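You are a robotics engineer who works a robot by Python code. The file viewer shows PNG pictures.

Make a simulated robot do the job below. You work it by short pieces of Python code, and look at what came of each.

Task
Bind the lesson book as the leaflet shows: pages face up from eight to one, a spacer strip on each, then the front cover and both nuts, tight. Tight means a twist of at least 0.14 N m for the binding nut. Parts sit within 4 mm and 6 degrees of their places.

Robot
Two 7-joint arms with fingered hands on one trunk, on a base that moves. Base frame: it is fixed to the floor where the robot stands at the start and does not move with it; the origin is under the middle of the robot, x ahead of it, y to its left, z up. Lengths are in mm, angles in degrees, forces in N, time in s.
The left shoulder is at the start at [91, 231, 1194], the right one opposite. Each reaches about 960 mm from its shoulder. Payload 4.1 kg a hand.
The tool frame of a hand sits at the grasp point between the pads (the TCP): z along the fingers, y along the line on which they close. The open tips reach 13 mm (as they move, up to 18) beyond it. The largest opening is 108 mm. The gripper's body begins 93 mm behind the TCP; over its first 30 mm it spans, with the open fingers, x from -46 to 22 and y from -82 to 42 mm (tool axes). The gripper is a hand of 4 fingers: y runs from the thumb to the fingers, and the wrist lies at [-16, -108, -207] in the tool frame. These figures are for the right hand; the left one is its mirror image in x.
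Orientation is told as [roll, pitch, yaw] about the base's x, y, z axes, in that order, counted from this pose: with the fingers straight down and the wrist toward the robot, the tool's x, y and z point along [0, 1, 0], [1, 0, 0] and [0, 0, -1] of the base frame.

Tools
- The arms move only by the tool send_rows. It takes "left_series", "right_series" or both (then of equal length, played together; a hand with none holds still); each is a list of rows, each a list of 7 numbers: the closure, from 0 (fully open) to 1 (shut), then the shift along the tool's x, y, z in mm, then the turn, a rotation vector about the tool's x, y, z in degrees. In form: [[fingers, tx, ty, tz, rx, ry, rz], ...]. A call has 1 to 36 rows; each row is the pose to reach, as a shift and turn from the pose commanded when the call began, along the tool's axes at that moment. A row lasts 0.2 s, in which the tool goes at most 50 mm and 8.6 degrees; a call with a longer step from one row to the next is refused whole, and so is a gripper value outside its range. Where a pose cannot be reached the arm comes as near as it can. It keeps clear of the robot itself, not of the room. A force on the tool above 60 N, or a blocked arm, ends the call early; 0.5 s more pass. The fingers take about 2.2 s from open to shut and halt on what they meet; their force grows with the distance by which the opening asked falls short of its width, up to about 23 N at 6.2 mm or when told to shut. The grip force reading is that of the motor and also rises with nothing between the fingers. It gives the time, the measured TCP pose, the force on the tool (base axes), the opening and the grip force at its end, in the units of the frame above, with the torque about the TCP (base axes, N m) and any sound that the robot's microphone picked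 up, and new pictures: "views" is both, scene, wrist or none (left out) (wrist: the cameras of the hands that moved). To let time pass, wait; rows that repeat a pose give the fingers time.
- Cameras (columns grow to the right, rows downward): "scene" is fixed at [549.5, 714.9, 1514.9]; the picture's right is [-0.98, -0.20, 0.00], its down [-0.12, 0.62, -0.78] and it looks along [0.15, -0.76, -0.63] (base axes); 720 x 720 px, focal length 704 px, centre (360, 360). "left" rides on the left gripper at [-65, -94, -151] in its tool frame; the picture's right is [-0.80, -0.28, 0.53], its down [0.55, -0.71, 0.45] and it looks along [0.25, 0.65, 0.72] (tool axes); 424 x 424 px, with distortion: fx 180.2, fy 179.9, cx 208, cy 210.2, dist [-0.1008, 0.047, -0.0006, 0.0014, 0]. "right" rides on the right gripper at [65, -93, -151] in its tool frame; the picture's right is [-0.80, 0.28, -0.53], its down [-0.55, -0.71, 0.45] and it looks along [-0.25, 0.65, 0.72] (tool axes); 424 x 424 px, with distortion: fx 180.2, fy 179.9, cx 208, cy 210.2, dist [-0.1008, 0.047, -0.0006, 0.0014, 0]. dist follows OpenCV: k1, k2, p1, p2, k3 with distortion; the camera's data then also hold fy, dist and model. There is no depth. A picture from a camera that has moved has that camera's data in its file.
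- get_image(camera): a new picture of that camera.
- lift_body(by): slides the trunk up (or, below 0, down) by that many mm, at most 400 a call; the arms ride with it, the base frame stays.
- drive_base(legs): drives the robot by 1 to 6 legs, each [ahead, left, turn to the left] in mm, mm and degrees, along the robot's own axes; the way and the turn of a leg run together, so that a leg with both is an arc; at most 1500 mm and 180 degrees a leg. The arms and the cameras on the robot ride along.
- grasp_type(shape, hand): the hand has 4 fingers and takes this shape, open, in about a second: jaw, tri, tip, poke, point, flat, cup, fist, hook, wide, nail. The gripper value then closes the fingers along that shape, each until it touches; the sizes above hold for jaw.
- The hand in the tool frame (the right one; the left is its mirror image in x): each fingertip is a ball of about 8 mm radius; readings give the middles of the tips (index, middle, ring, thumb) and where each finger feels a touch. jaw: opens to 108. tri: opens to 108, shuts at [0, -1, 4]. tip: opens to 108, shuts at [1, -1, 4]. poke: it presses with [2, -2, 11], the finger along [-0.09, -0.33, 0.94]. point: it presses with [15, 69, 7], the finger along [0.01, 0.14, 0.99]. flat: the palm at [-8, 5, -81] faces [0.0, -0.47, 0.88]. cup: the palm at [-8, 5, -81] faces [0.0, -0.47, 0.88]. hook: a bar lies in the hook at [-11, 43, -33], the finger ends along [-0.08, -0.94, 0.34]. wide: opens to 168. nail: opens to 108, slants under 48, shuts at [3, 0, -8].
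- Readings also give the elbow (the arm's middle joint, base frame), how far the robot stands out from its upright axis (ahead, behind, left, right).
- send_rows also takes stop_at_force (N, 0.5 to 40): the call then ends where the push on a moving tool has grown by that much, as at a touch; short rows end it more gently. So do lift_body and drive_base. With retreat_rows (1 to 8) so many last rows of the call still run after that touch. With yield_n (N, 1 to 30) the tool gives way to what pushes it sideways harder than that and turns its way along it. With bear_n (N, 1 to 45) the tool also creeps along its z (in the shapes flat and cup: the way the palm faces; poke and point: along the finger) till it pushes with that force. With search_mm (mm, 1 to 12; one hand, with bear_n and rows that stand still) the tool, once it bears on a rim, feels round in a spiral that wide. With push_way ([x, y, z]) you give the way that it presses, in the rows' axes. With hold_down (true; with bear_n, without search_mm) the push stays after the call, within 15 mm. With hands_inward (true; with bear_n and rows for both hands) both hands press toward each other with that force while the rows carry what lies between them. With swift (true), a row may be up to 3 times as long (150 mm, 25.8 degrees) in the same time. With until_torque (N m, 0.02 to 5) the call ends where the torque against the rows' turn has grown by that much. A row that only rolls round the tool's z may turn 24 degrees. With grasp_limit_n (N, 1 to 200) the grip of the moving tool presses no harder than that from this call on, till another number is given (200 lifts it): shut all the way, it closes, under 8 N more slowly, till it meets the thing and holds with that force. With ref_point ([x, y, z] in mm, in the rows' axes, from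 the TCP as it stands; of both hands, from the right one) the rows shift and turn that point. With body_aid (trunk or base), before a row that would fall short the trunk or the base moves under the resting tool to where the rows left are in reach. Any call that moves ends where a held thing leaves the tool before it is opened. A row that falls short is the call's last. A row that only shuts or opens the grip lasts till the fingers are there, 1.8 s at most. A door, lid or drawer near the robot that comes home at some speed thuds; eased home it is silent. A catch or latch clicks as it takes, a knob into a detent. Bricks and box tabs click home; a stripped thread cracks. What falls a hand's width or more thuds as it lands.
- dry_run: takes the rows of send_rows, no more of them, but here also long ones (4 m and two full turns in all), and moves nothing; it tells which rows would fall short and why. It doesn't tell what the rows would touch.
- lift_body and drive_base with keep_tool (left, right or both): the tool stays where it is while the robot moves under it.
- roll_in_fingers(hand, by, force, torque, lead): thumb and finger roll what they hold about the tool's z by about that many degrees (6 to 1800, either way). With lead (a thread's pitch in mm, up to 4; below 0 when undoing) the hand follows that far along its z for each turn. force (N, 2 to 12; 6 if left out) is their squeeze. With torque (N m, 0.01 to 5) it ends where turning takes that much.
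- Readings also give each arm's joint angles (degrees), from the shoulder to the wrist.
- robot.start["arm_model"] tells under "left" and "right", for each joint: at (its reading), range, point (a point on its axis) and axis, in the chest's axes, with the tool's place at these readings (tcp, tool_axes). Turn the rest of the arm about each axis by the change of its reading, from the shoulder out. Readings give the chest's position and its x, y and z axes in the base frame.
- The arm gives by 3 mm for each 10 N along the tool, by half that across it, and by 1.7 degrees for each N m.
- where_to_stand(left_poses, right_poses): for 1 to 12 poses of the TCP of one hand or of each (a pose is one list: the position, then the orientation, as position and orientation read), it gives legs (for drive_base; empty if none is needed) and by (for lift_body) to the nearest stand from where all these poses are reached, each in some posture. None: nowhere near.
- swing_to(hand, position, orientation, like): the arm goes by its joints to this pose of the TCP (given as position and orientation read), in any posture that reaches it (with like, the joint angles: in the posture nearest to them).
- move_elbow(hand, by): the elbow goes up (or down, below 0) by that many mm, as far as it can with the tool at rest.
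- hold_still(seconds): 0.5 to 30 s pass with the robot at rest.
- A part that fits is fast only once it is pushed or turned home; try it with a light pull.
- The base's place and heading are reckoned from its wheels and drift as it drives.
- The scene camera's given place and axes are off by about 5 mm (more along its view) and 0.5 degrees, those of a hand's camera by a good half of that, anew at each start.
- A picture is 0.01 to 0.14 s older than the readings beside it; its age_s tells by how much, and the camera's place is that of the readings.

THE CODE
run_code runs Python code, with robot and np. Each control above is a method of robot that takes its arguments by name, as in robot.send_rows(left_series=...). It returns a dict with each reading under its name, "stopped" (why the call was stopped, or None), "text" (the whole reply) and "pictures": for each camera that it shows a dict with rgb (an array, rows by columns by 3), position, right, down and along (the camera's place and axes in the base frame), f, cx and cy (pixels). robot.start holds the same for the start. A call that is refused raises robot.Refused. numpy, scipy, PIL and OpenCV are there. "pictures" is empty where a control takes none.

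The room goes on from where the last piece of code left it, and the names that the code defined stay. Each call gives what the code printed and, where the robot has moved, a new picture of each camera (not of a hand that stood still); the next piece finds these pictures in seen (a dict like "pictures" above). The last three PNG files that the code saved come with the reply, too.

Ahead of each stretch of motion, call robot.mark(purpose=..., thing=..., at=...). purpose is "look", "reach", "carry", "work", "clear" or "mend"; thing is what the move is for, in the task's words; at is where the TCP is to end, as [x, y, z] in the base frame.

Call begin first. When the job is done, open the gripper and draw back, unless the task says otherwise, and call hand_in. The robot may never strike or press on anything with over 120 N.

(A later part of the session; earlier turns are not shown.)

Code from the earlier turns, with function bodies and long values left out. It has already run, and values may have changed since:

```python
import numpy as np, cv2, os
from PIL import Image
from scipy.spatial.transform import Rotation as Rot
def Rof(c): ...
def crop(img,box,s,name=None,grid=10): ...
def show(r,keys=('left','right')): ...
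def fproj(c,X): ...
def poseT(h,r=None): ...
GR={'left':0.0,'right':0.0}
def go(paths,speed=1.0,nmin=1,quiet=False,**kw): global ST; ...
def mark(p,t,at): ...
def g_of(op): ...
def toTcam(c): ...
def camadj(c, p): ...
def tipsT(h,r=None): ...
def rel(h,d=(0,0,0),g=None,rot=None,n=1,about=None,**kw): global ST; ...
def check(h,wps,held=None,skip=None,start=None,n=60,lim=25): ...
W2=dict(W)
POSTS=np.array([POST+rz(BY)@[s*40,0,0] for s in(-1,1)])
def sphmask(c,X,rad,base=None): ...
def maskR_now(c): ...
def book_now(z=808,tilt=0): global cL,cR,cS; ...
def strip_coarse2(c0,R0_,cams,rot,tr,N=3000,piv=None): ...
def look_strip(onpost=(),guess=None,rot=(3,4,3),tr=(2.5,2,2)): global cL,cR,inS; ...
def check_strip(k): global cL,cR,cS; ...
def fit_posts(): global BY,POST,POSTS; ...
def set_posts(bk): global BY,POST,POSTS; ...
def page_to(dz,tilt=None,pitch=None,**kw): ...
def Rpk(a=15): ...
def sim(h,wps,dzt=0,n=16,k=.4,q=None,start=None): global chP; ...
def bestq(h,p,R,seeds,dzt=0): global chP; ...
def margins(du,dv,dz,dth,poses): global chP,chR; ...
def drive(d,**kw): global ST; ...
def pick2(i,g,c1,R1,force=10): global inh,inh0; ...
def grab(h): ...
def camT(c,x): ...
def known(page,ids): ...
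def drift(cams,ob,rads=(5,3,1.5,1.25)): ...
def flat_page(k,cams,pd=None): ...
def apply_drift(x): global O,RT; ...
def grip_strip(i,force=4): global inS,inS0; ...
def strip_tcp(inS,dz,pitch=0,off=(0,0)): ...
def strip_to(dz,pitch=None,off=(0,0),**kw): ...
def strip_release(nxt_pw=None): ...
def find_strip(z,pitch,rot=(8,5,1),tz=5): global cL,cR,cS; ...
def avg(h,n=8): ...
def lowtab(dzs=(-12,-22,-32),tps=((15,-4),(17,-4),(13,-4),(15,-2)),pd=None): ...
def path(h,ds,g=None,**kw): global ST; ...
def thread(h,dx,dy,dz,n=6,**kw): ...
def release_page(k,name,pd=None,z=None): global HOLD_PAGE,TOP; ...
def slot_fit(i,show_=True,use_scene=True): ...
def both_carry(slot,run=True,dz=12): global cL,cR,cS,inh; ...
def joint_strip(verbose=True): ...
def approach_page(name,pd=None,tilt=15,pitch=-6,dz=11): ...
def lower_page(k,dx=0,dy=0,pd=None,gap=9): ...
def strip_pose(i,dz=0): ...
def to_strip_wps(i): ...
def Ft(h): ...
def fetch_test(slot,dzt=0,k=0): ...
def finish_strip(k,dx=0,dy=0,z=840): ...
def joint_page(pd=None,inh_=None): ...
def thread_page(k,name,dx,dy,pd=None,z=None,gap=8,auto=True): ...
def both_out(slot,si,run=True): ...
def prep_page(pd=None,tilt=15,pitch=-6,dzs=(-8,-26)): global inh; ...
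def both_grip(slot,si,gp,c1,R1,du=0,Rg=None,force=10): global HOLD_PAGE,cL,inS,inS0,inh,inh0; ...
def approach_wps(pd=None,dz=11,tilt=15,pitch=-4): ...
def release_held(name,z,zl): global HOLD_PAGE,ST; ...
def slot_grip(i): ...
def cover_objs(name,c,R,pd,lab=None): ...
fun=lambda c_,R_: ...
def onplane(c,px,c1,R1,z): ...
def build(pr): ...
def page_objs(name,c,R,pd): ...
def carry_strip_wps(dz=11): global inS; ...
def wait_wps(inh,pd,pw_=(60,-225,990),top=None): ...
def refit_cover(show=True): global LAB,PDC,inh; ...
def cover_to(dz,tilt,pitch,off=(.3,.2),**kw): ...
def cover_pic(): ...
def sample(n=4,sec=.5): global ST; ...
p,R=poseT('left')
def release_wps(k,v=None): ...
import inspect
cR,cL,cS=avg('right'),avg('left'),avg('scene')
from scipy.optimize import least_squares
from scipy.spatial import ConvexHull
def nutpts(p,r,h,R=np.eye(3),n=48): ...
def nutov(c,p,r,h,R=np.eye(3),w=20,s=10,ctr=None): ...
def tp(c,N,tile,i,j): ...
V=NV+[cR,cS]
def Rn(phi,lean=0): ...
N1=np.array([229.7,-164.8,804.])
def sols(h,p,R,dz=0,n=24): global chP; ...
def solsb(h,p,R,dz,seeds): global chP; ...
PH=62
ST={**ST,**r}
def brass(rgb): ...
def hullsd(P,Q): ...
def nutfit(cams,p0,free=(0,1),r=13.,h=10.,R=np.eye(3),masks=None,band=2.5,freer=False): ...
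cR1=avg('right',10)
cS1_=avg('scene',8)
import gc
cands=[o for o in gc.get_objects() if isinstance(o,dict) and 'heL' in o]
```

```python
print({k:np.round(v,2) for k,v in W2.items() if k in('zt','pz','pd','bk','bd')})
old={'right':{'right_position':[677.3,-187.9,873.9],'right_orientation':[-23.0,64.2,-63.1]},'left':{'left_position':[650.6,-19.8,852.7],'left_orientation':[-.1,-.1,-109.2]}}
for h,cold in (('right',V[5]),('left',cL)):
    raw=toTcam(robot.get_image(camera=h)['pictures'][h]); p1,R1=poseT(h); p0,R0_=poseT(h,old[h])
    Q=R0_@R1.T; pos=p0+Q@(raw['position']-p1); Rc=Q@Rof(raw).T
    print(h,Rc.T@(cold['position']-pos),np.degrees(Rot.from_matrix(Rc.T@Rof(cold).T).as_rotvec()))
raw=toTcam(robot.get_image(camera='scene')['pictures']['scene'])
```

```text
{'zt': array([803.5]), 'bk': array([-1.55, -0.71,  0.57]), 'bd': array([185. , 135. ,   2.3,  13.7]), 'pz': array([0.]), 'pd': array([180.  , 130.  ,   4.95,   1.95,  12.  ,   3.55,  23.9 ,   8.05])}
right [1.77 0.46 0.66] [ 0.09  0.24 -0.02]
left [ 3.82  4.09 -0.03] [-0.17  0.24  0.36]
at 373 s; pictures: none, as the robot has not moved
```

```python
W=dict(W2)
for h,cold in (('right',V[5]),('left',cL)):
    g_=robot.get_image(camera=h); raw=toTcam(g_['pictures'][h]); p1,R1=poseT(h,g_ if h+'_position' in g_ else ST); p0,R0_=poseT(h,old[h])
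    Q=R0_@R1.T; pos=p0+Q@(raw['position']-p1); Rc=Q@Rof(raw).T
    W['heR' if h=='right' else 'heL']=np.r_[Rc.T@(cold['position']-pos),np.degrees(Rot.from_matrix(Rc.T@Rof(cold).T).as_rotvec())]
    print(h,list(g_.keys())[:8],R1.T@(raw['position']-p1))
CAL=dict(W); print(W['heR'],W['heL'])
cR1=avg('right',10); cS1_=avg('scene',8)
print(nutfit([cR1],N1),nutfit([cR1],N1,freer=True)); print(nutfit([V[5]],N1,freer=True),nutfit([V[3]],N1,freer=True)); print(nutfit([V[5],cR1,V[3],V[4]],N1,freer=True))
(p,_,_),_=nutfit([cR1],N1)
Image.fromarray(np.hstack([nutov(cR1,p,13,10),nutov(V[5],p,13,10),nutov(cS1_,p,13,10)])).save('a.png')
Image.fromarray(cv2.resize(cR1['rgb'],None,fx=2.5,fy=2.5,interpolation=cv2.INTER_CUBIC)).save('b.png')
print([round(g_of(o),3) for o in (20,26,36,48)])
```

```text
right ['stopped', 'text', 'taken', 'pictures'] [  65.72  -92.96 -150.9 ]
left ['stopped', 'text', 'taken', 'pictures'] [ -64.94  -93.48 -152.17]
[ 1.77  0.46  0.66  0.09  0.24 -0.02] [ 3.82  4.09 -0.03 -0.17  0.24  0.36]
((array([ 231.82, -164.63,  804.  ]), 13.0, 10.0), 0.162) ((array([ 232.53, -164.69,  804.  ]), np.float64(12.85818361851935), np.float64(6.598907570427474)), 0.099)
((array([ 229.21, -166.4 ,  804.  ]), np.float64(13.094991298298432), np.float64(6.079110548820565)), 0.13) ((array([ 230.09, -165.59,  804.  ]), np.float64(13.09337294124679), np.float64(6.5121232116943375)), 0.121)
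((array([ 229.93, -164.59,  804.  ]), np.float64(12.078024715799764), np.float64(12.097943633707478)), 0.17)
[0.815, 0.759, 0.667, 0.556]
at 373 s; pictures: a.png, b.png
```

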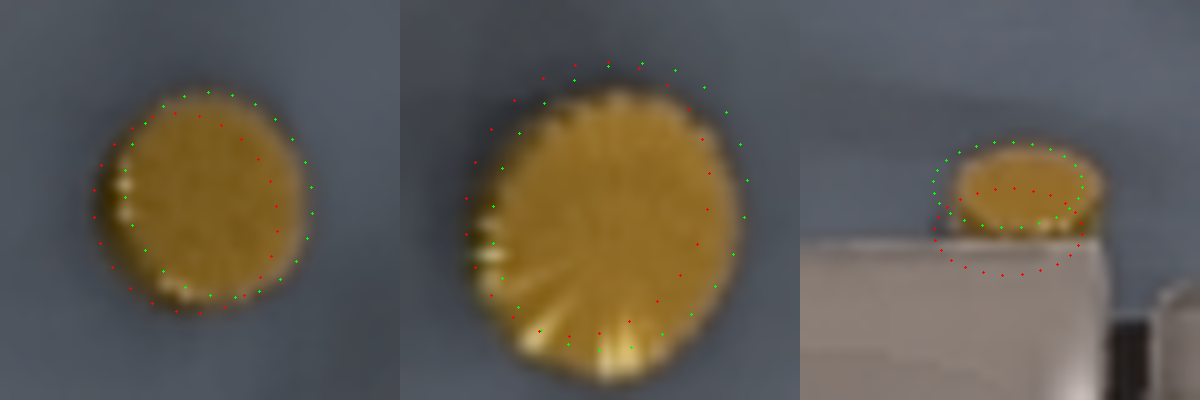

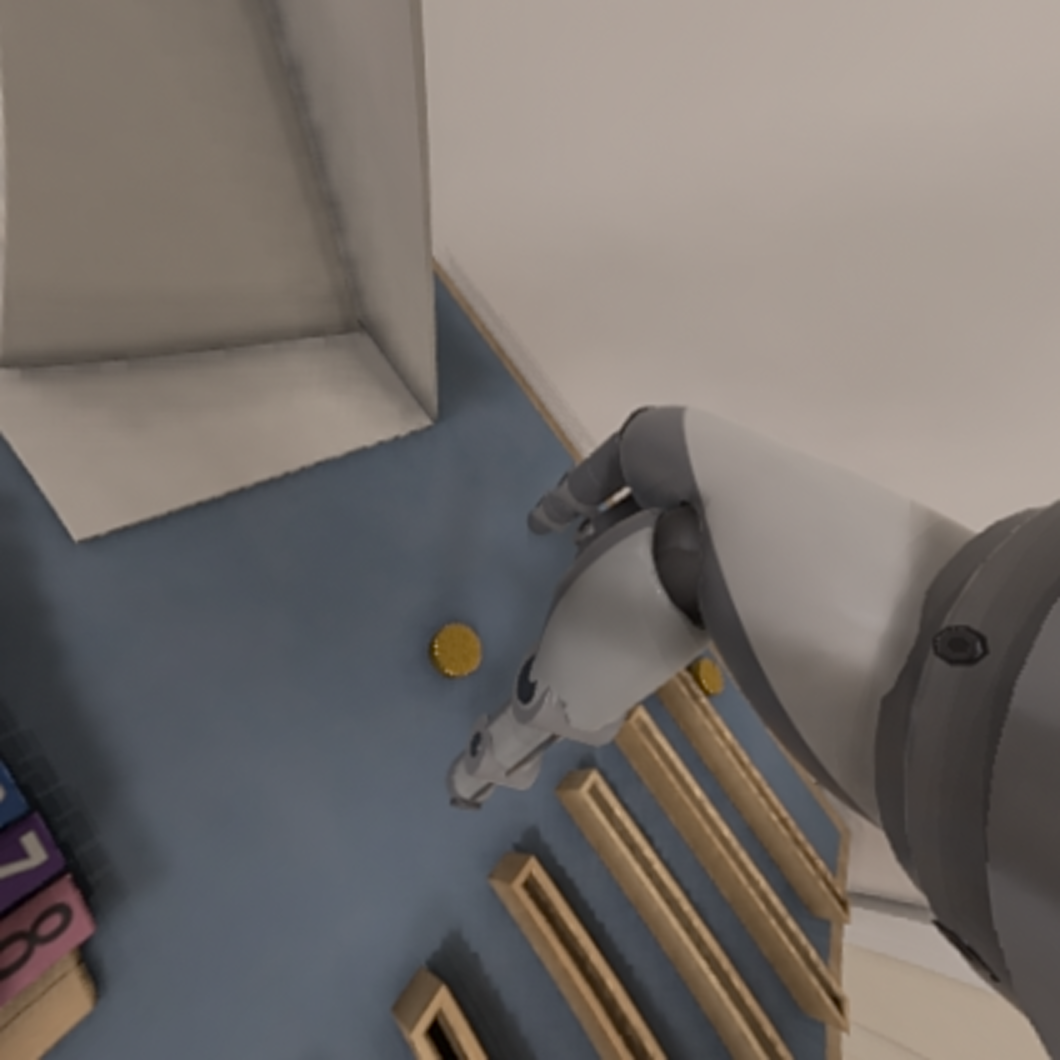

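```python
for h in ('right','left'):
    raw=toTcam(robot.start['pictures'][h]); p1,R1=poseT(h,robot.start); print(h,'start',R1.T@(raw['position']-p1), np.degrees(Rot.from_matrix(R1.T@Rof(raw).T).as_rotvec()))
    for k in range(2):
        g_=robot.get_image(camera=h); raw=toTcam(g_['pictures'][h]); p1,R1=poseT(h); print(h,'now',R1.T@(raw['position']-p1), np.degrees(Rot.from_matrix(R1.T@Rof(raw).T).as_rotvec()),g_['pictures'][h]['position'])
    raw=toTcam(seen[h]); print(h,'seen',R1.T@(raw['position']-p1), seen[h]['position'])
print(g_['text']); print(g_['taken'])
```

```text
right start [  64.33  -92.95 -150.83] [-34.3   48.09 141.39]
right now [  65.72  -92.96 -150.9 ] [-34.3   48.07 141.38] [ 689.3 -202.2 1017.5]
right now [  65.72  -92.96 -150.9 ] [-34.3   48.07 141.38] [ 689.3 -202.2 1017.5]
right seen [  65.72  -92.96 -150.9 ] [ 689.3 -202.2 1017.5]
left start [ -63.73  -94.47 -152.05] [ -34.23  -48.21 -141.34]
left now [ -64.94  -93.48 -152.17] [ -34.34  -48.28 -141.54] [ 634.9  168.9 1006.1]
left now [ -64.94  -93.48 -152.17] [ -34.34  -48.28 -141.54] [ 634.9  168.9 1006.1]
left seen [ -64.94  -93.48 -152.17] [ 634.9  168.9 1006.1]
taken
at 373 s; pictures: none, as the robot has not moved
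```

```python
for h,cold,off in (('right',V[5],[65,-93,-151]),('left',cL,[-64.6,-93.8,-151.5])):
    raw=toTcam(robot.start['pictures'][h]); p1,R1=poseT(h,robot.start); p0,R0_=poseT(h,old[h])
    pos=p0+R0_@np.array(off); Rc=R0_@R1.T@Rof(raw).T
    W['heR' if h=='right' else 'heL']=np.r_[Rc.T@(cold['position']-pos),np.degrees(Rot.from_matrix(Rc.T@Rof(cold).T).as_rotvec())]
CAL=dict(W); print(W['heR'],W['heL'])
cR1=avg('right',6); print(nutfit([cR1],N1,r=12.3,h=11))
N1=np.array([230.5,-164.6,804.]); R1n=Rn(PH); tcp=N1-2*R1n[:,0]
g36=g_of(37)
mark('reach','binding nut 1',tcp+[0,0,1])
r=go({'right':[(tcp+[0,0,34],R1n,g36*.85),(tcp+[0,0,20],R1n,g36),(tcp+[0,0,6],R1n,g36)]},speed=.9,grasp_limit_n=5)
print(r['right_fingertips'],r.get('right_touch')); print(tipsT('right'))
```

```text
[ 1.15  0.09  0.57  0.09  0.23 -0.03] [ 3.66  3.36 -0.38 -0.23  0.13  0.16]
((array([ 230.92, -163.92,  804.  ]), 12.3, 11), 0.126)
t 375.7 stopped: None
right T [ 233.98 -164.9   811.5 ] ori [0.0, -0.5, 6.7] F [2.0, 0.2, 4.0] M [0.05, -0.16, 0.01] open 63.1 gf 0.0 q [77.6, 57.4, -111.8, 88.2, -141.4, 26.9, -96.0]
[[-0.4, 44.6, 2.2], [-10.8, -3.6, -51.0], [-27.3, -6.7, -58.8], [-0.6, -27.2, -9.5]] [[3.1, 48.6, 10.0], None, None, None]
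[[ 273.45 -144.09  809.69]
 [ 235.54 -176.33  862.47]
 [ 240.57 -192.36  870.24]
 [ 210.24 -178.37  820.76]]
at 376 s; pictures: scene, right
```

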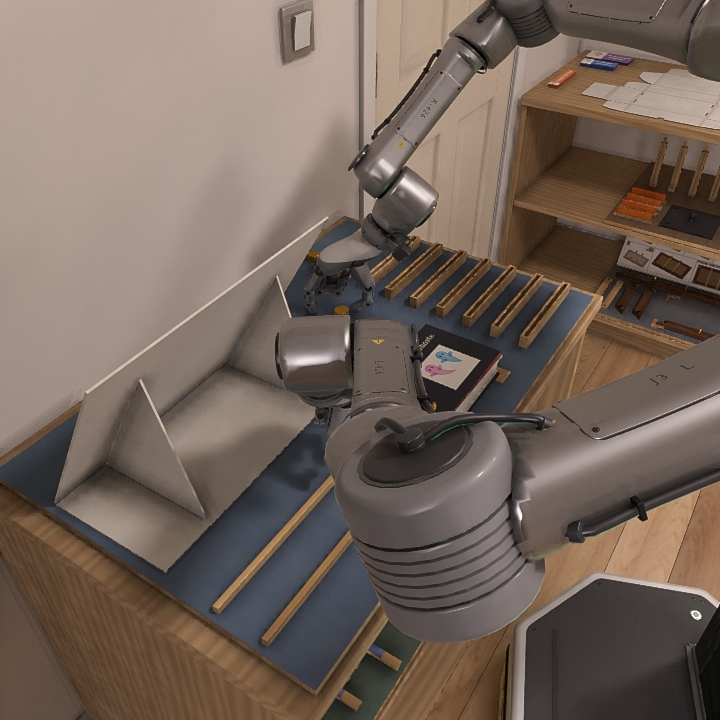

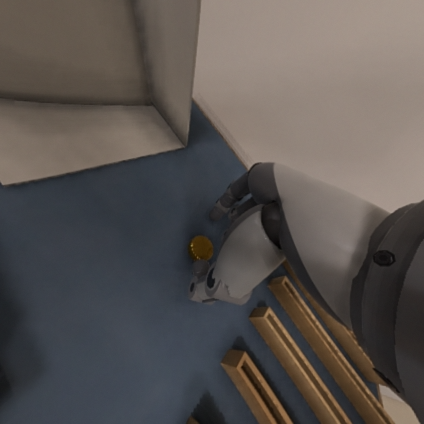

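```python
mark('mend','binding nut 1',tcp+[0,0,14])
p,R=poseT('right')
r=rel('right',[tcp[0]-p[0]+1.0,tcp[1]-p[1],8],g=g36,n=2,hold=2,grasp_limit_n=10)
print(r['right_fingertips'],r.get('right_touch')); print(tipsT('right'))
```

```text
t 377.0 stopped: None
right T [ 230.36 -168.27  818.1 ] ori [0.0, 0.1, 6.5] F [0.4, 0.0, -0.9] M [-0.02, 0.02, 0.01] open 36.8 gf 0.1 q [78.7, 58.1, -112.6, 89.3, -140.2, 27.0, -96.7]
[[0.6, 25.1, -8.4], [-9.0, -3.5, -51.4], [-27.0, -7.5, -59.1], [-0.6, -27.2, -9.5]] None
[[ 252.23 -155.91  826.46]
 [ 231.6  -177.81  869.51]
 [ 236.56 -195.57  877.21]
 [ 206.67 -181.6   827.65]]
at 377 s; pictures: scene, right
```

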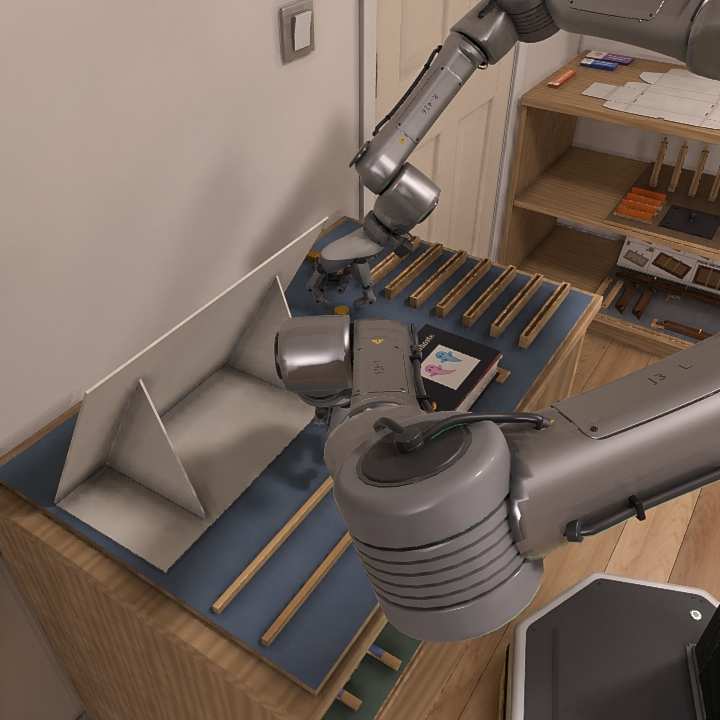

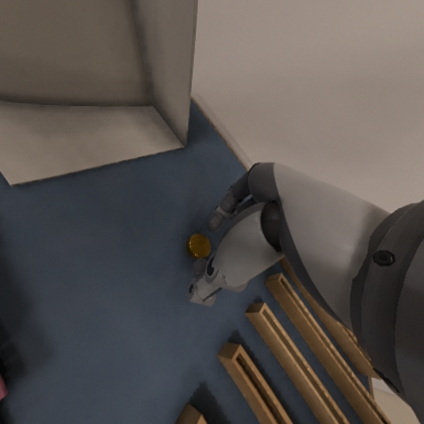

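```python
cR2=avg('right',10); f=nutfit([cR2],N1,r=12.3,h=11); print(f, nutfit([cR2],N1,r=12.3,h=11,freer=True))
p,R=poseT('right'); print('nut in tool',R.T@(f[0][0]-p))
im=crop(cR2['rgb'],(165,195,265,315),8,grid=10)
for X in list(tipsT('right')[[0,3]]):
    q=fproj(cR2,X[None])[0]; cv2.circle(im,tuple(((q-[165,195]+.5)*8).astype(int).tolist()),4,(0,255,255),-1)
Image.fromarray(im).save('a.png'); Image.fromarray(nutov(cR2,f[0][0],12.3,11)).save('b.png')
```

```text
((array([ 229.85, -164.38,  804.  ]), 12.3, 11), 0.163) ((array([ 231.47, -164.49,  804.  ]), np.float64(12.867468671070345), np.float64(6.586436247018002)), 0.099)
nut in tool [ 3.67  1.41 14.1 ]
at 377 s; pictures: a.png, b.png
```

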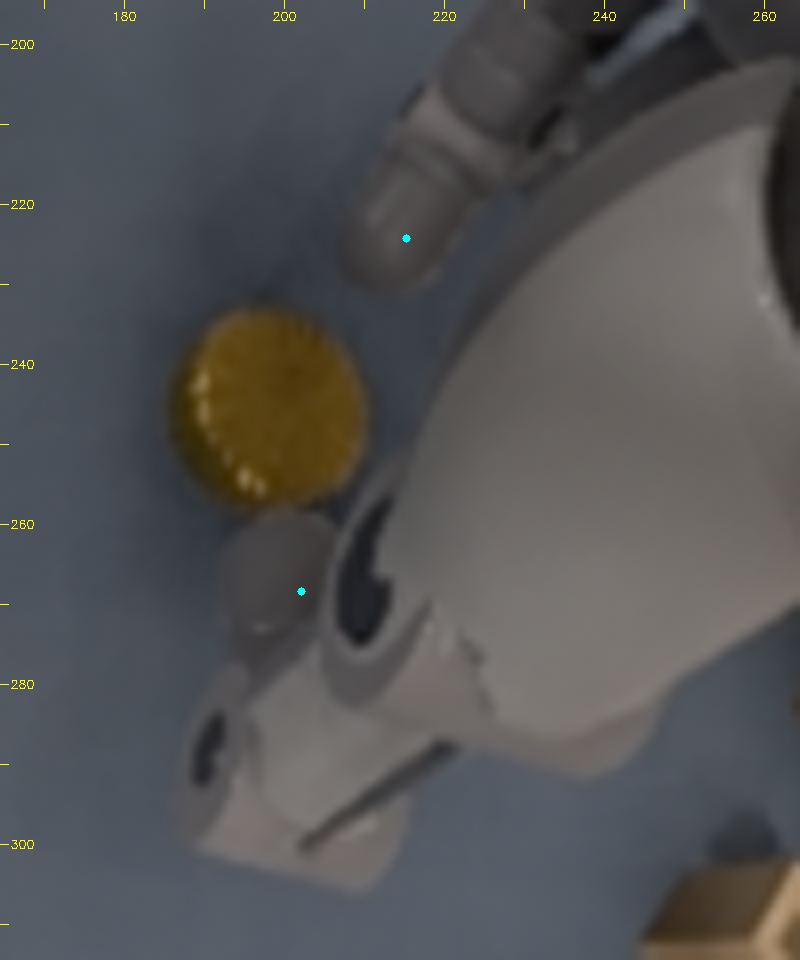

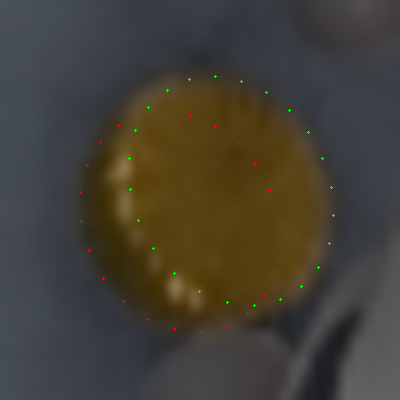

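```python
p,R=poseT('right'); d=R@np.array([1.8,2.4,0])
mark('reach','binding nut 1',np.r_[(p+d)[:2],805])
r=path('right',[d+[0,0,-4],d+[0,0,-9],d+[0,0,-10]])
r=robot.send_rows(right_series=[[g36,0,0,0,0,0,0]]*4,bear_n=3); ST={**ST,**r}; show(r,('right',)); print(r.get('right_touch'),r['right_fingertips'],r.get('right_mean force'))
```

```text
t 378.1 stopped: None
right T [ 231.76 -165.56  807.3 ] ori [0.0, 0.0, 6.5] F [0.0, 1.0, 1.3] M [-0.05, 0.05, 0.0] open 36.9 gf 0.0 q [79.1, 57.3, -113.4, 88.8, -140.7, 26.7, -95.4]
t 379.3 stopped: None
right T [ 231.28 -165.43  803.1 ] ori [0.0, 0.1, 6.5] F [0.5, -0.5, -0.4] M [-0.04, 0.01, -0.03] open 36.9 gf 0.1 q [78.5, 56.9, -113.2, 88.3, -141.1, 26.6, -95.2]
None [[1.0, 26.5, -7.3], [-8.4, -3.9, -50.1], [-27.0, -7.9, -59.0], [-0.6, -27.2, -9.5]] [-0.02, -0.12, 0.11]
at 379 s; pictures: scene, right
```

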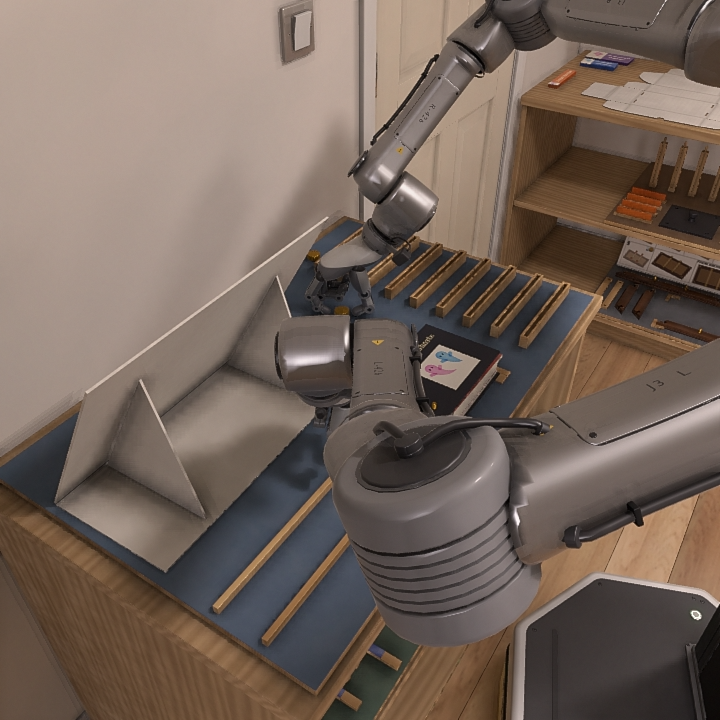

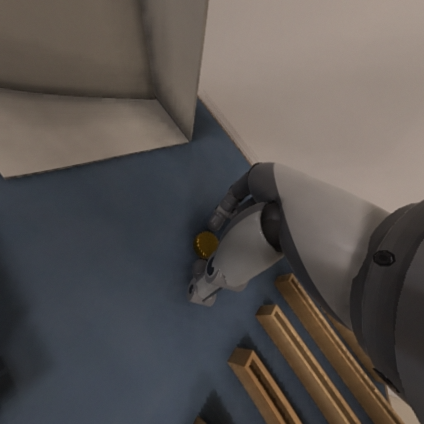

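```python
r=robot.send_rows(right_series=[[g36,0,0,0,0,0,0]]*4,bear_n=3); ST={**ST,**r}; show(r,('right',)); print(r.get('right_touch'),r['right_fingertips'],r.get('right_mean force'))
if r.get('right_touch') or r['right_contact_force'][2]>1.5:
    r=robot.send_rows(right_series=[[1.,0,0,0,0,0,0]]*2,bear_n=3,grasp_limit_n=5); ST={**ST,**r}; GR['right']=1.; show(r,('right',)); print(r.get('right_touch'),r['right_fingertips'],r.get('right_mean force'))
```

```text
t 380.4 stopped: None
right T [ 231.51 -165.45  803.4 ] ori [0.0, -0.2, 6.5] F [0.0, -0.8, 3.1] M [0.03, -0.1, -0.04] open 37.5 gf 0.0 q [78.3, 56.9, -112.9, 88.3, -141.4, 26.8, -95.1]
[[4.1, 24.7, 1.6], None, None, None] [[1.0, 26.5, -7.3], [-8.4, -3.9, -50.1], [-27.0, -7.9, -59.0], [-0.6, -27.2, -9.5]] [0.08, -0.59, 2.65]
t 382.1 stopped: None
right T [ 232.44 -165.08  802.4 ] ori [0.1, -0.3, 6.5] F [1.3, -0.7, 2.8] M [0.04, -0.03, 0.0] open 20.8 gf 5.5 q [78.2, 57.0, -112.8, 88.3, -141.5, 26.7, -95.0]
[[3.0, 16.0, -4.2], None, None, [0.6, -10.2, -9.2]] [[2.3, 19.6, -8.5], [-9.1, -4.0, -58.3], [-26.9, -8.3, -66.7], [0.8, -17.0, -8.8]] [1.49, 0.12, 2.21]
at 382 s; pictures: scene, right
```

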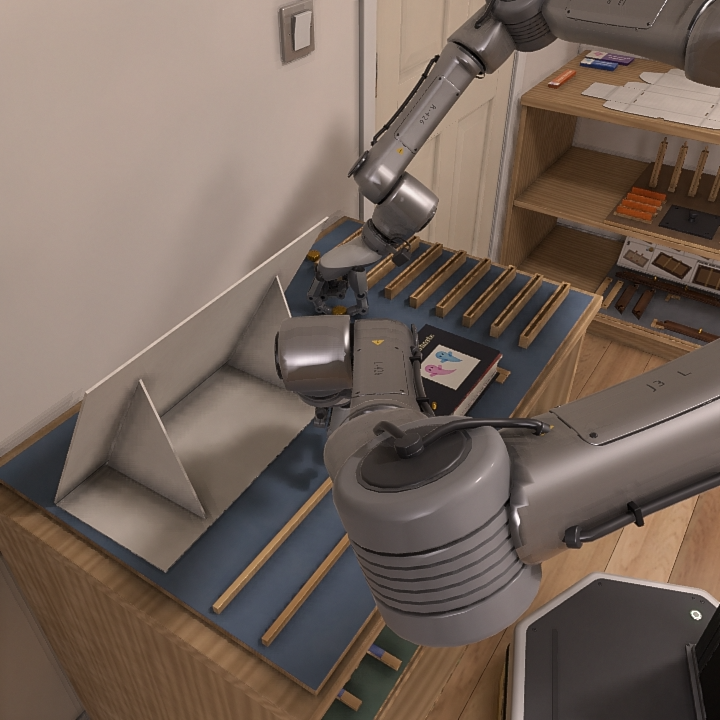

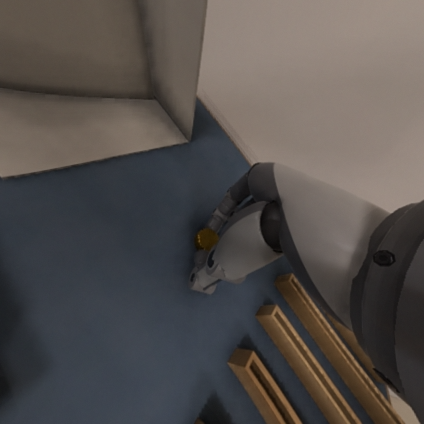

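```python
cR3=avg('right',12); cS3=avg('scene',8); cL3=avg('left',8)
Image.fromarray(np.hstack([crop(cR3['rgb'],(180,210,240,270),10,grid=10),crop(cS3['rgb'],(312,280,372,340),10,grid=10),crop(cL3['rgb'],(108,108,168,168),10,grid=10)])).save('a.png')
```

```text
at 382 s; pictures: a.png
```

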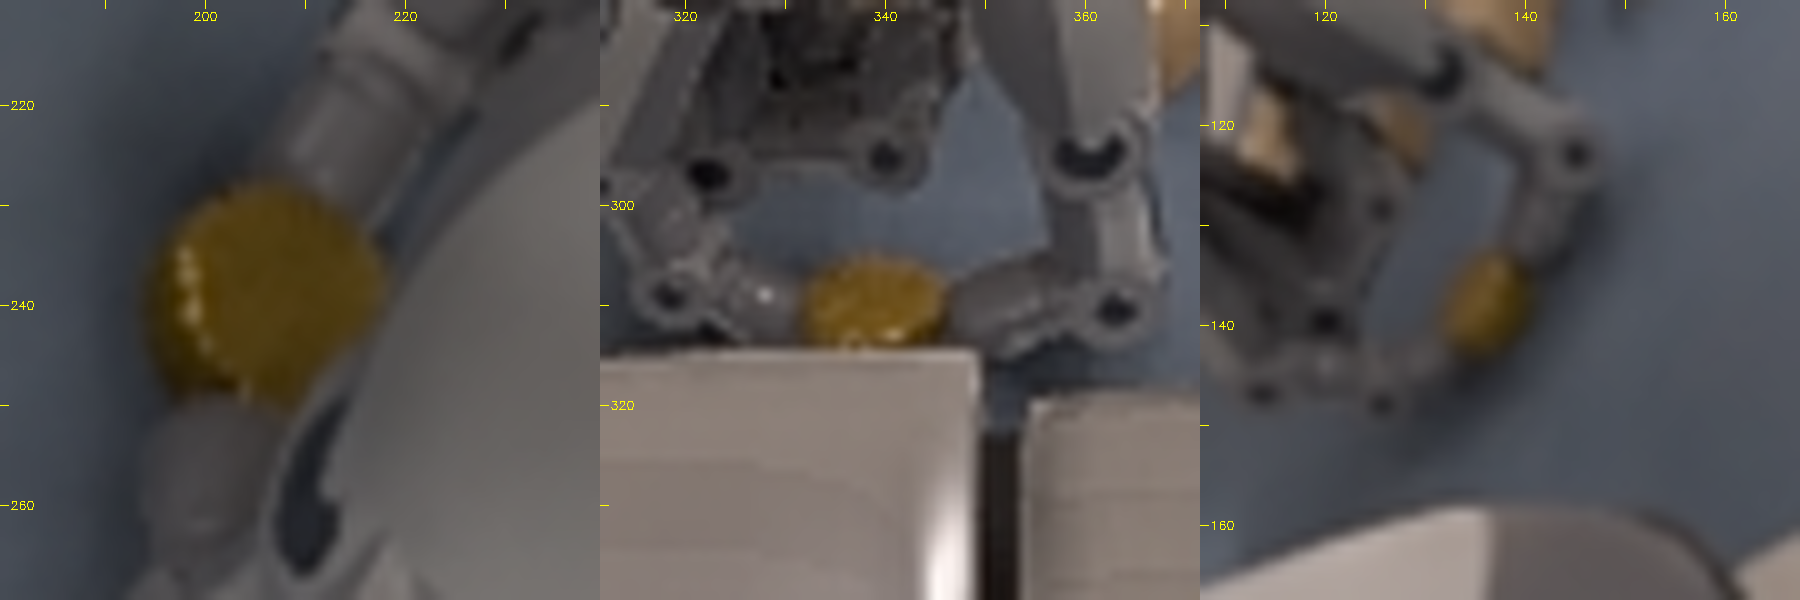

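```python
p,R=poseT('right'); Rp=Rn(62)
NIN=np.array([1.7,1.0,0.])   # nut's underside middle in the tool frame, first guess
tgt=np.r_[POSTS[1][:2],870]-Rp@NIN
w=[([215,-160,868],Rp,1.),([120,-115,885],Rp,1.),(tgt+[8,-14,10],Rp,1.),(tgt,Rp,1.)]
check('right',w,start=(p+[0,0,24],R)); sim('right',w,n=4,start=(p+[0,0,24],R))
mark('carry','binding nut 1',tgt)
r=path('right',[[0,0,6],[0,0,14],[0,0,22],[0,0,30]]); print(r.get('right_touch'),r['right_fingertips'])
if r['right_opening']>17 and r.get('right_touch'):
    r=go({'right':w},speed=.75); print(r.get('right_touch'),r['right_fingertips'])
```

```text
clear: {('hand', 'table'): (9.5, np.float64(0.0), 1), ('hand', 'stack'): (7.0, np.float64(1.0), 0), ('hand', 'postF'): (-1.1, np.float64(1.0), 0)}
[ 208. -158.  871.] [  82.   62. -110.   97. -136.   32. -100.] 0.0 28 {}
[ 135. -125.  884.] [  79.   62. -102.  111. -142.   48.  -93.] 0.0 22 {}
[ 79. -68. 884.] [  77.   54.  -96.  116. -145.   61.  -86.] 0.0 19 {}
[ 38.  -2. 870.] [  76.   43.  -94.  114. -146.   69.  -82.] 0.0 18 {}
t 383.4 stopped: None
right T [ 231.45 -166.66  832.7 ] ori [0.0, -0.2, 6.5] F [0.0, 0.7, -0.3] M [0.0, -0.01, 0.02] open 20.4 gf 5.0 q [82.0, 59.1, -114.5, 91.0, -137.9, 27.0, -97.1]
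[[1.7, 14.6, -7.5], None, None, [0.8, -10.5, -8.6]] [[1.5, 19.3, -6.2], [-8.8, -2.6, -60.7], [-27.5, -5.0, -68.3], [0.8, -17.0, -8.8]]
t 386.5 stopped: None
right T [ 36.03   0.85 869.1 ] ori [-0.1, 0.3, 6.4] F [0.1, 0.3, -0.6] M [0.01, 0.0, -0.03] open 20.3 gf 4.6 q [84.5, 41.0, -101.6, 115.3, -142.5, 66.6, -75.0]
[[2.0, 14.9, -7.7], None, None, [1.1, -10.1, -9.7]] [[1.5, 19.3, -6.2], [-8.8, -2.6, -60.7], [-27.5, -5.0, -68.3], [0.8, -17.0, -8.8]]
at 386 s; pictures: scene, right
```

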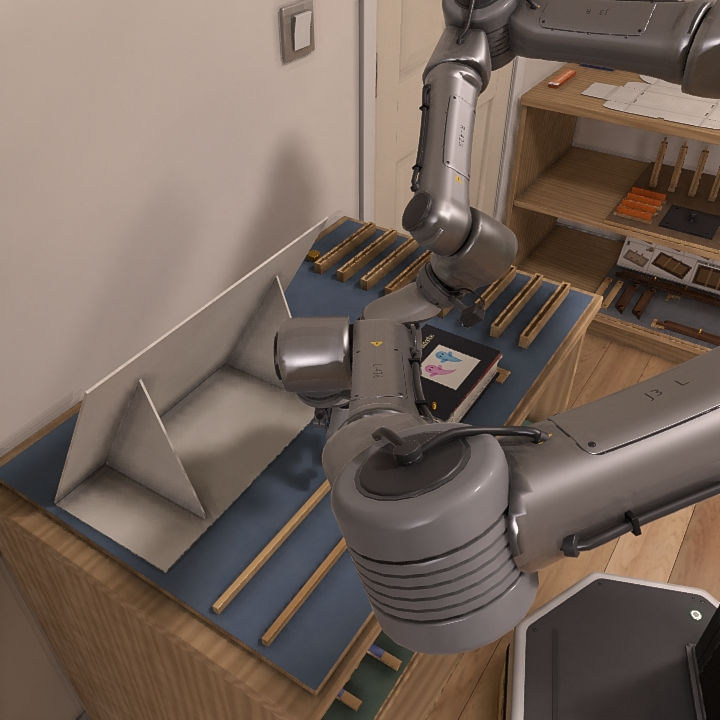

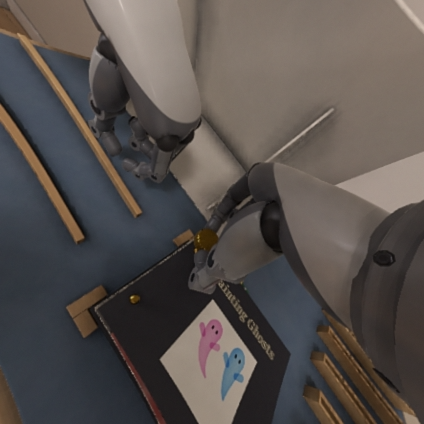

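```python
cR4=avg('right',14); cL4=avg('left',14)
p,R=poseT('right'); pn=p+R@NIN
def dots(im,c,box,s,X,col,rad=2):
    for q in fproj(c,np.atleast_2d(X)): cv2.circle(im,tuple(np.round((q-box[:2]+.5)*s).astype(int).tolist()),rad,col,-1)
ims=[]
for c in (cR4,cL4):
    x,y=np.round(fproj(c,(pn+[0,0,-3])[None])[0]).astype(int); box=np.array([x-28,y-28,x+28,y+28]); im=crop(c['rgb'],box,14,grid=5); im2=im.copy()
    lo,hi=nutpts(pn,12.3,11,n=24); dots(im2,c,box,14,lo,(255,0,0)); dots(im2,c,box,14,hi,(0,255,0)); dots(im2,c,box,14,[np.r_[POSTS[1][:2],z] for z in (849,853,858)],(0,255,255),3)
    ims.append(np.vstack([im,im2]))
Image.fromarray(np.hstack(ims)).save('a.png')
Image.fromarray(cv2.resize(cL4['rgb'][:260,80:340],None,fx=4,fy=4,interpolation=cv2.INTER_CUBIC)).save('b.png')
```

```text
at 386 s; pictures: a.png, b.png
```

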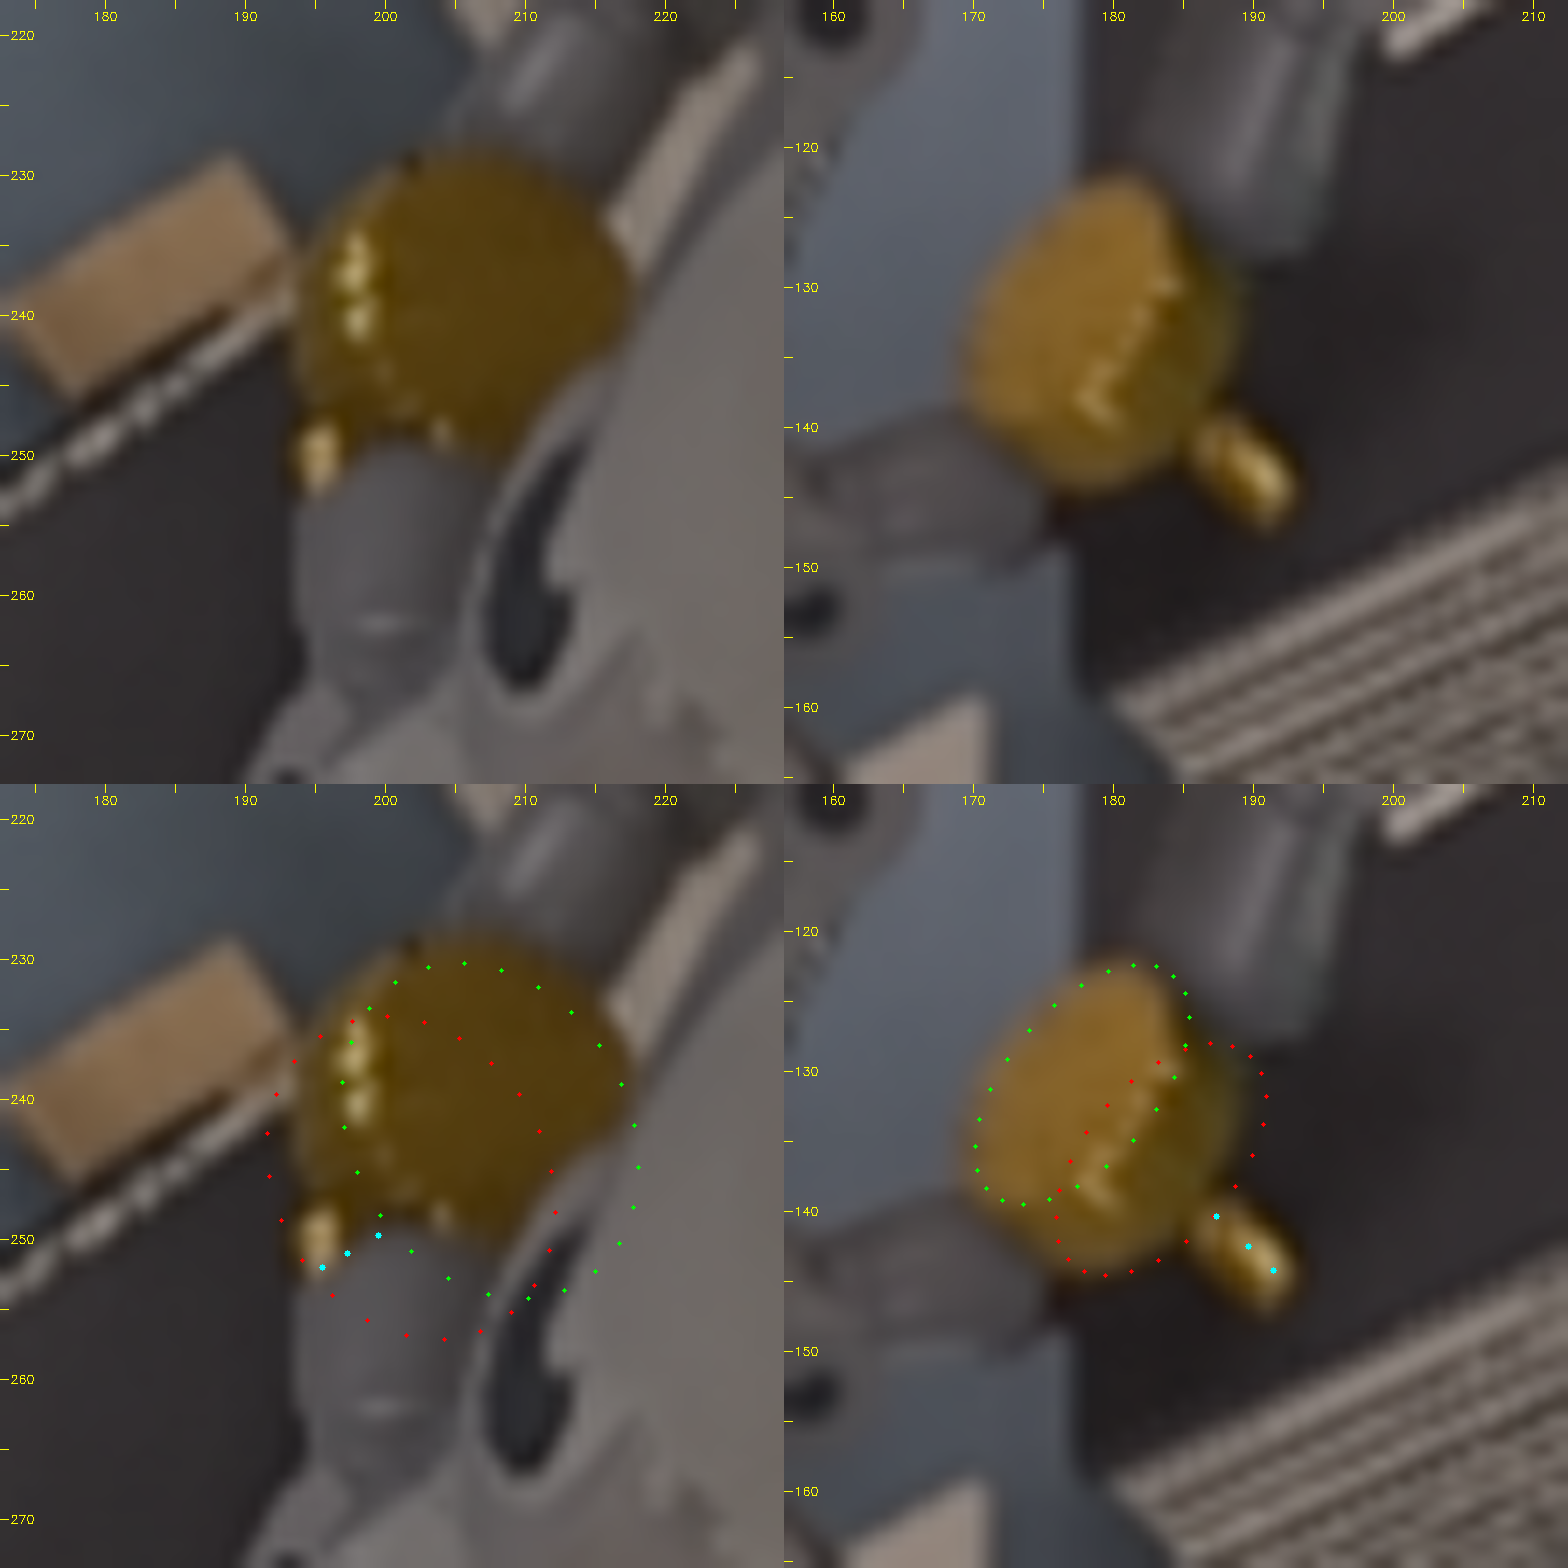

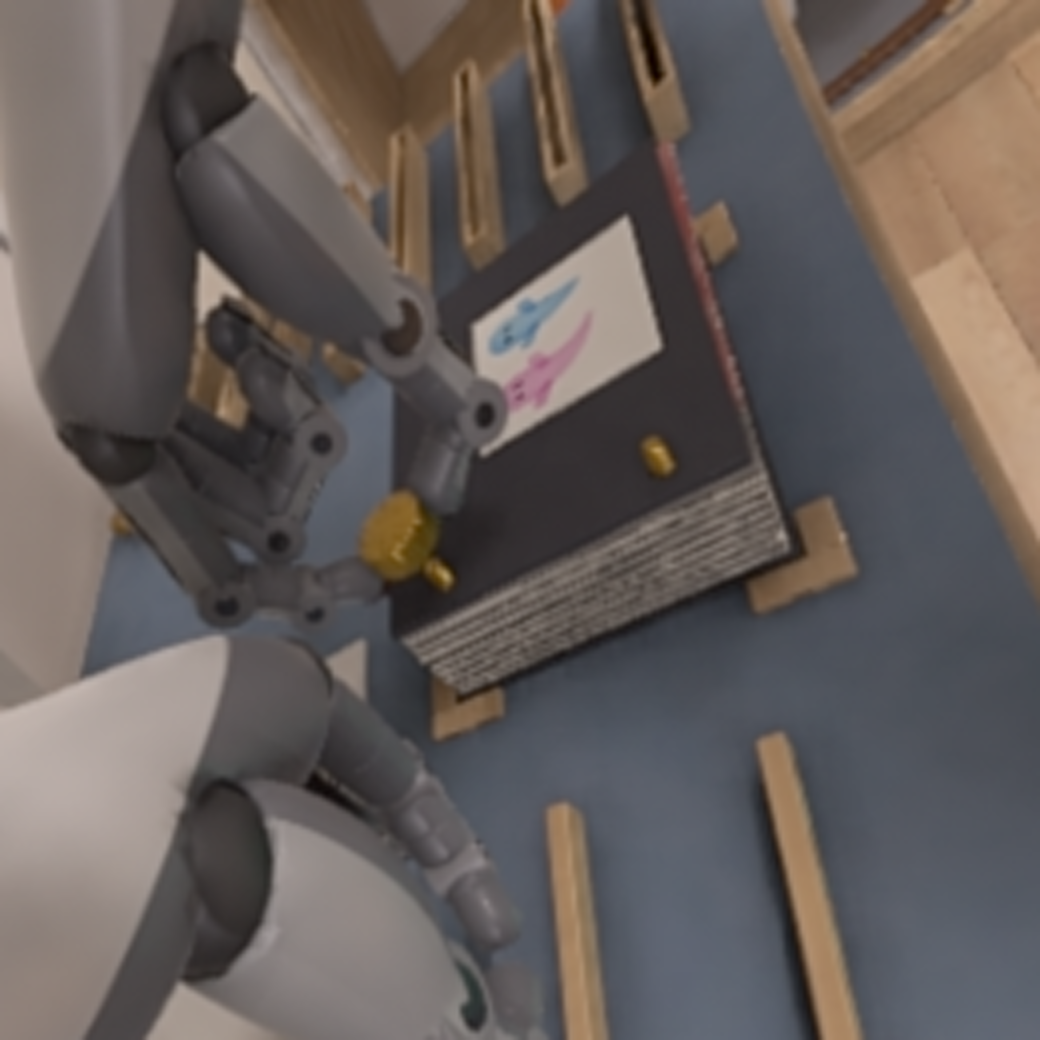

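```python
def postsil(P,ztop=858.,z0=849.,r=3.):
    a=np.linspace(0,2*np.pi,24,endpoint=False); c=np.c_[np.cos(a),np.sin(a),0*a]
    return np.vstack([np.r_[P[:2],z]+c*rr for z,rr in ((z0,r),(ztop-1.2,r),(ztop,r-1.))])
def silfit(items,x0,band=2.2,lohi=None):
    # items: list of (cam, fn(x)->3D points or px, mask)
    x=np.array(x0,float)
    for it in range(3):
        D=[]
        for c,fn,mk in items:
            P=fn(x); a=np.floor(P.min(0)-6).astype(int); b=np.ceil(P.max(0)+6).astype(int)
            Q=np.stack(np.meshgrid(np.arange(a[0],b[0]),np.arange(a[1],b[1])),-1).reshape(-1,2); sd=hullsd(P,Q); B=brass(c['rgb'])[Q[:,1],Q[:,0]]
            ok=np.ones(len(Q),bool) if mk is None else mk(Q)
            hi=np.median(B[(sd<-1)&ok]); lo=np.median(B[(sd>2)&(sd<5)&ok]); m=(np.abs(sd)<band)&ok
            D.append((fn,Q[m],np.clip((B[m]-lo)/(hi-lo),0,1.)))
        def res(x): return np.concatenate([1/(1+np.exp(np.clip(hullsd(fn(x),Q)/.5,-30,30)))-y for fn,Q,y in D])
        def jac(x): f0=res(x); return np.array([(res(x+.05*e)-f0)/.05 for e in np.eye(len(x))]).T
        s=least_squares(res,x,jac,loss='soft_l1',f_scale=.2); x=s.x
    return x,round(float(np.sqrt(np.mean(s.fun**2))),3)
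def postshift(c,i,mk=None): return silfit([(c,lambda x:fproj(c,postsil(POSTS[i],r=3+x[2]))+x[:2],mk)],[0,0,0])
print('R near',postshift(cR4,0)); print('L near',postshift(cL4,0)); print('L far',postshift(cL4,1,lambda Q:(Q[:,0]-186)+(Q[:,1]-139)>1))
mR=lambda Q:(Q[:,1]<243)&((Q[:,0]>195)|(Q[:,1]>239)|(Q[:,1]<229)); mL=lambda Q:~((Q[:,0]>184)&(Q[:,1]>137))&~((Q[:,0]<176)&(Q[:,1]>138))
sR=postshift(cR4,0)[0][:2]; sL=postshift(cL4,1,lambda Q:(Q[:,0]-186)+(Q[:,1]-139)>1)[0][:2]
for hh in (8,10):
    x,e=silfit([(cR4,lambda x:fproj(cR4,np.vstack(nutpts(pn+x[:3],12+x[3],hh)))+sR,mR),(cL4,lambda x:fproj(cL4,np.vstack(nutpts(pn+x[:3],12+x[3],hh)))+sL,mL)],[0,0,0,0])
    print(hh,pn+x[:3],12+x[3],e,'off post',(pn+x[:3]-POSTS[1])[:2],'tool',R.T@(pn+x[:3]-p))
ims=[]
for c,sft in ((cR4,sR),(cL4,sL)):
    xx,yy=np.round(fproj(c,(pn+[0,0,-3])[None])[0]).astype(int); box=np.array([xx-22,yy-22,xx+22,yy+22]); im=crop(c['rgb'],box,16,grid=5); b2=box-np.r_[sft,0,0]
    lo,hi=nutpts(pn+x[:3],12+x[3],hh,n=24); dots(im,c,b2,16,lo,(255,0,0)); dots(im,c,b2,16,hi,(0,255,0)); dots(im,c,b2,16,postsil(POSTS[1]),(0,255,255),1); ims.append(im)
Image.fromarray(np.hstack(ims)).save('a.png')
```

```text
R near (array([ 0.47, -3.27,  0.73]), 0.124)
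L near (array([-0.46,  1.19,  1.33]), 0.082)
L far (array([-0.61,  0.3 ,  2.18]), 0.123)
8 [ 37.35   1.25 869.5 ] 12.452387458271035 0.18 off post [-0.67  1.19] tool [-0.27  1.35 -0.41]
10 [ 36.76   1.71 868.77] 11.879929637019647 0.161 off post [-1.25  1.66] tool [0.41 1.05 0.32]
at 386 s; pictures: a.png
```

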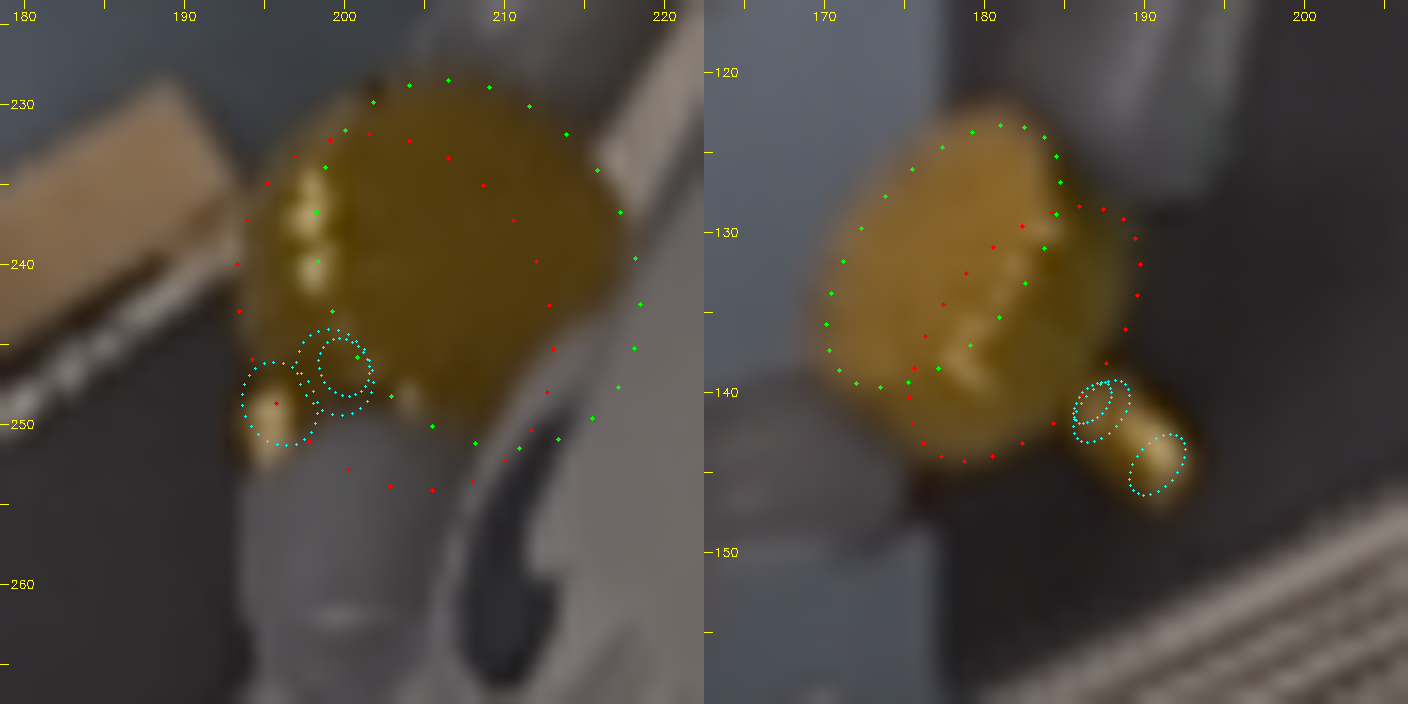

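```python
mark('carry','binding nut 1',np.r_[POSTS[1][:2],857])
r=path('right',[[1.0,-1.4,-3],[1.1,-1.5,-7],[1.1,-1.5,-8.5]],stop_at_force=2.5)
NIN=np.array([.3,1.1,0.])
def nutmeas(i,show_=True,hh=9.5,useR=True):
    cR_=avg('right',12); cL_=avg('left',12); p,R=poseT('right'); pn=p+R@NIN
    sR=postshift(cR_,1-i)[0][:2] if useR else np.zeros(2); 
    qc=fproj(cL_,(pn+[0,0,5])[None])[0]; qp=fproj(cL_,np.r_[POSTS[i][:2],850][None])[0]; dn=(qp-qc)/np.linalg.norm(qp-qc)
    mL=lambda Q:((Q-qc)@dn<1.5)&(np.abs((Q-qc)@[dn[1],-dn[0]])<14)
    x,e=silfit([(cR_,lambda x:fproj(cR_,np.vstack(nutpts(pn+x[:3],12+x[3],hh)))+sR,mR),(cL_,lambda x:fproj(cL_,np.vstack(nutpts(pn+x[:3],12+x[3],hh)))+sL,mL)],[0,0,0,0])
    print('sR',sR,'nut',pn+x[:3],round(12+x[3],2),e,'off post',(pn+x[:3]-POSTS[i])[:2],'tool',R.T@(pn+x[:3]-p))
    ims=[]
    for c,sft in ((cR_,sR),(cL_,sL)):
        xx,yy=np.round(fproj(c,(pn+[0,0,0])[None])[0]).astype(int); box=np.array([xx-24,yy-24,xx+24,yy+24]); im=crop(c['rgb'],box,15,grid=5); im0=im.copy(); b2=box-np.r_[sft,0,0]
        lo,hi=nutpts(pn+x[:3],12+x[3],hh,n=24); dots(im,c,b2,15,lo,(255,0,0)); dots(im,c,b2,15,hi,(0,255,0)); dots(im,c,b2,15,postsil(POSTS[i]),(0,255,255),1); ims.append(np.vstack([im0,im]))
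    Image.fromarray(np.hstack(ims)).save('a.png'); return pn+x[:3],cR_,cL_
pn,cR5,cL5=nutmeas(1)
```

```text
t 387.5 stopped: None
right T [ 39.2  -0.9 860.4] ori [-0.1, 0.4, 6.5] F [-0.2, 0.1, -0.5] M [0.0, -0.01, 0.0] open 20.3 gf 5.2 q [83.6, 40.9, -102.0, 114.4, -143.5, 66.0, -75.0]
sR [-1.59 -1.92] nut [ 39.27  -0.07 860.55] 12.06 0.181 off post [ 1.25 -0.12] tool [ 0.7   0.45 -0.15]
at 387 s; pictures: scene, right, a.png
```

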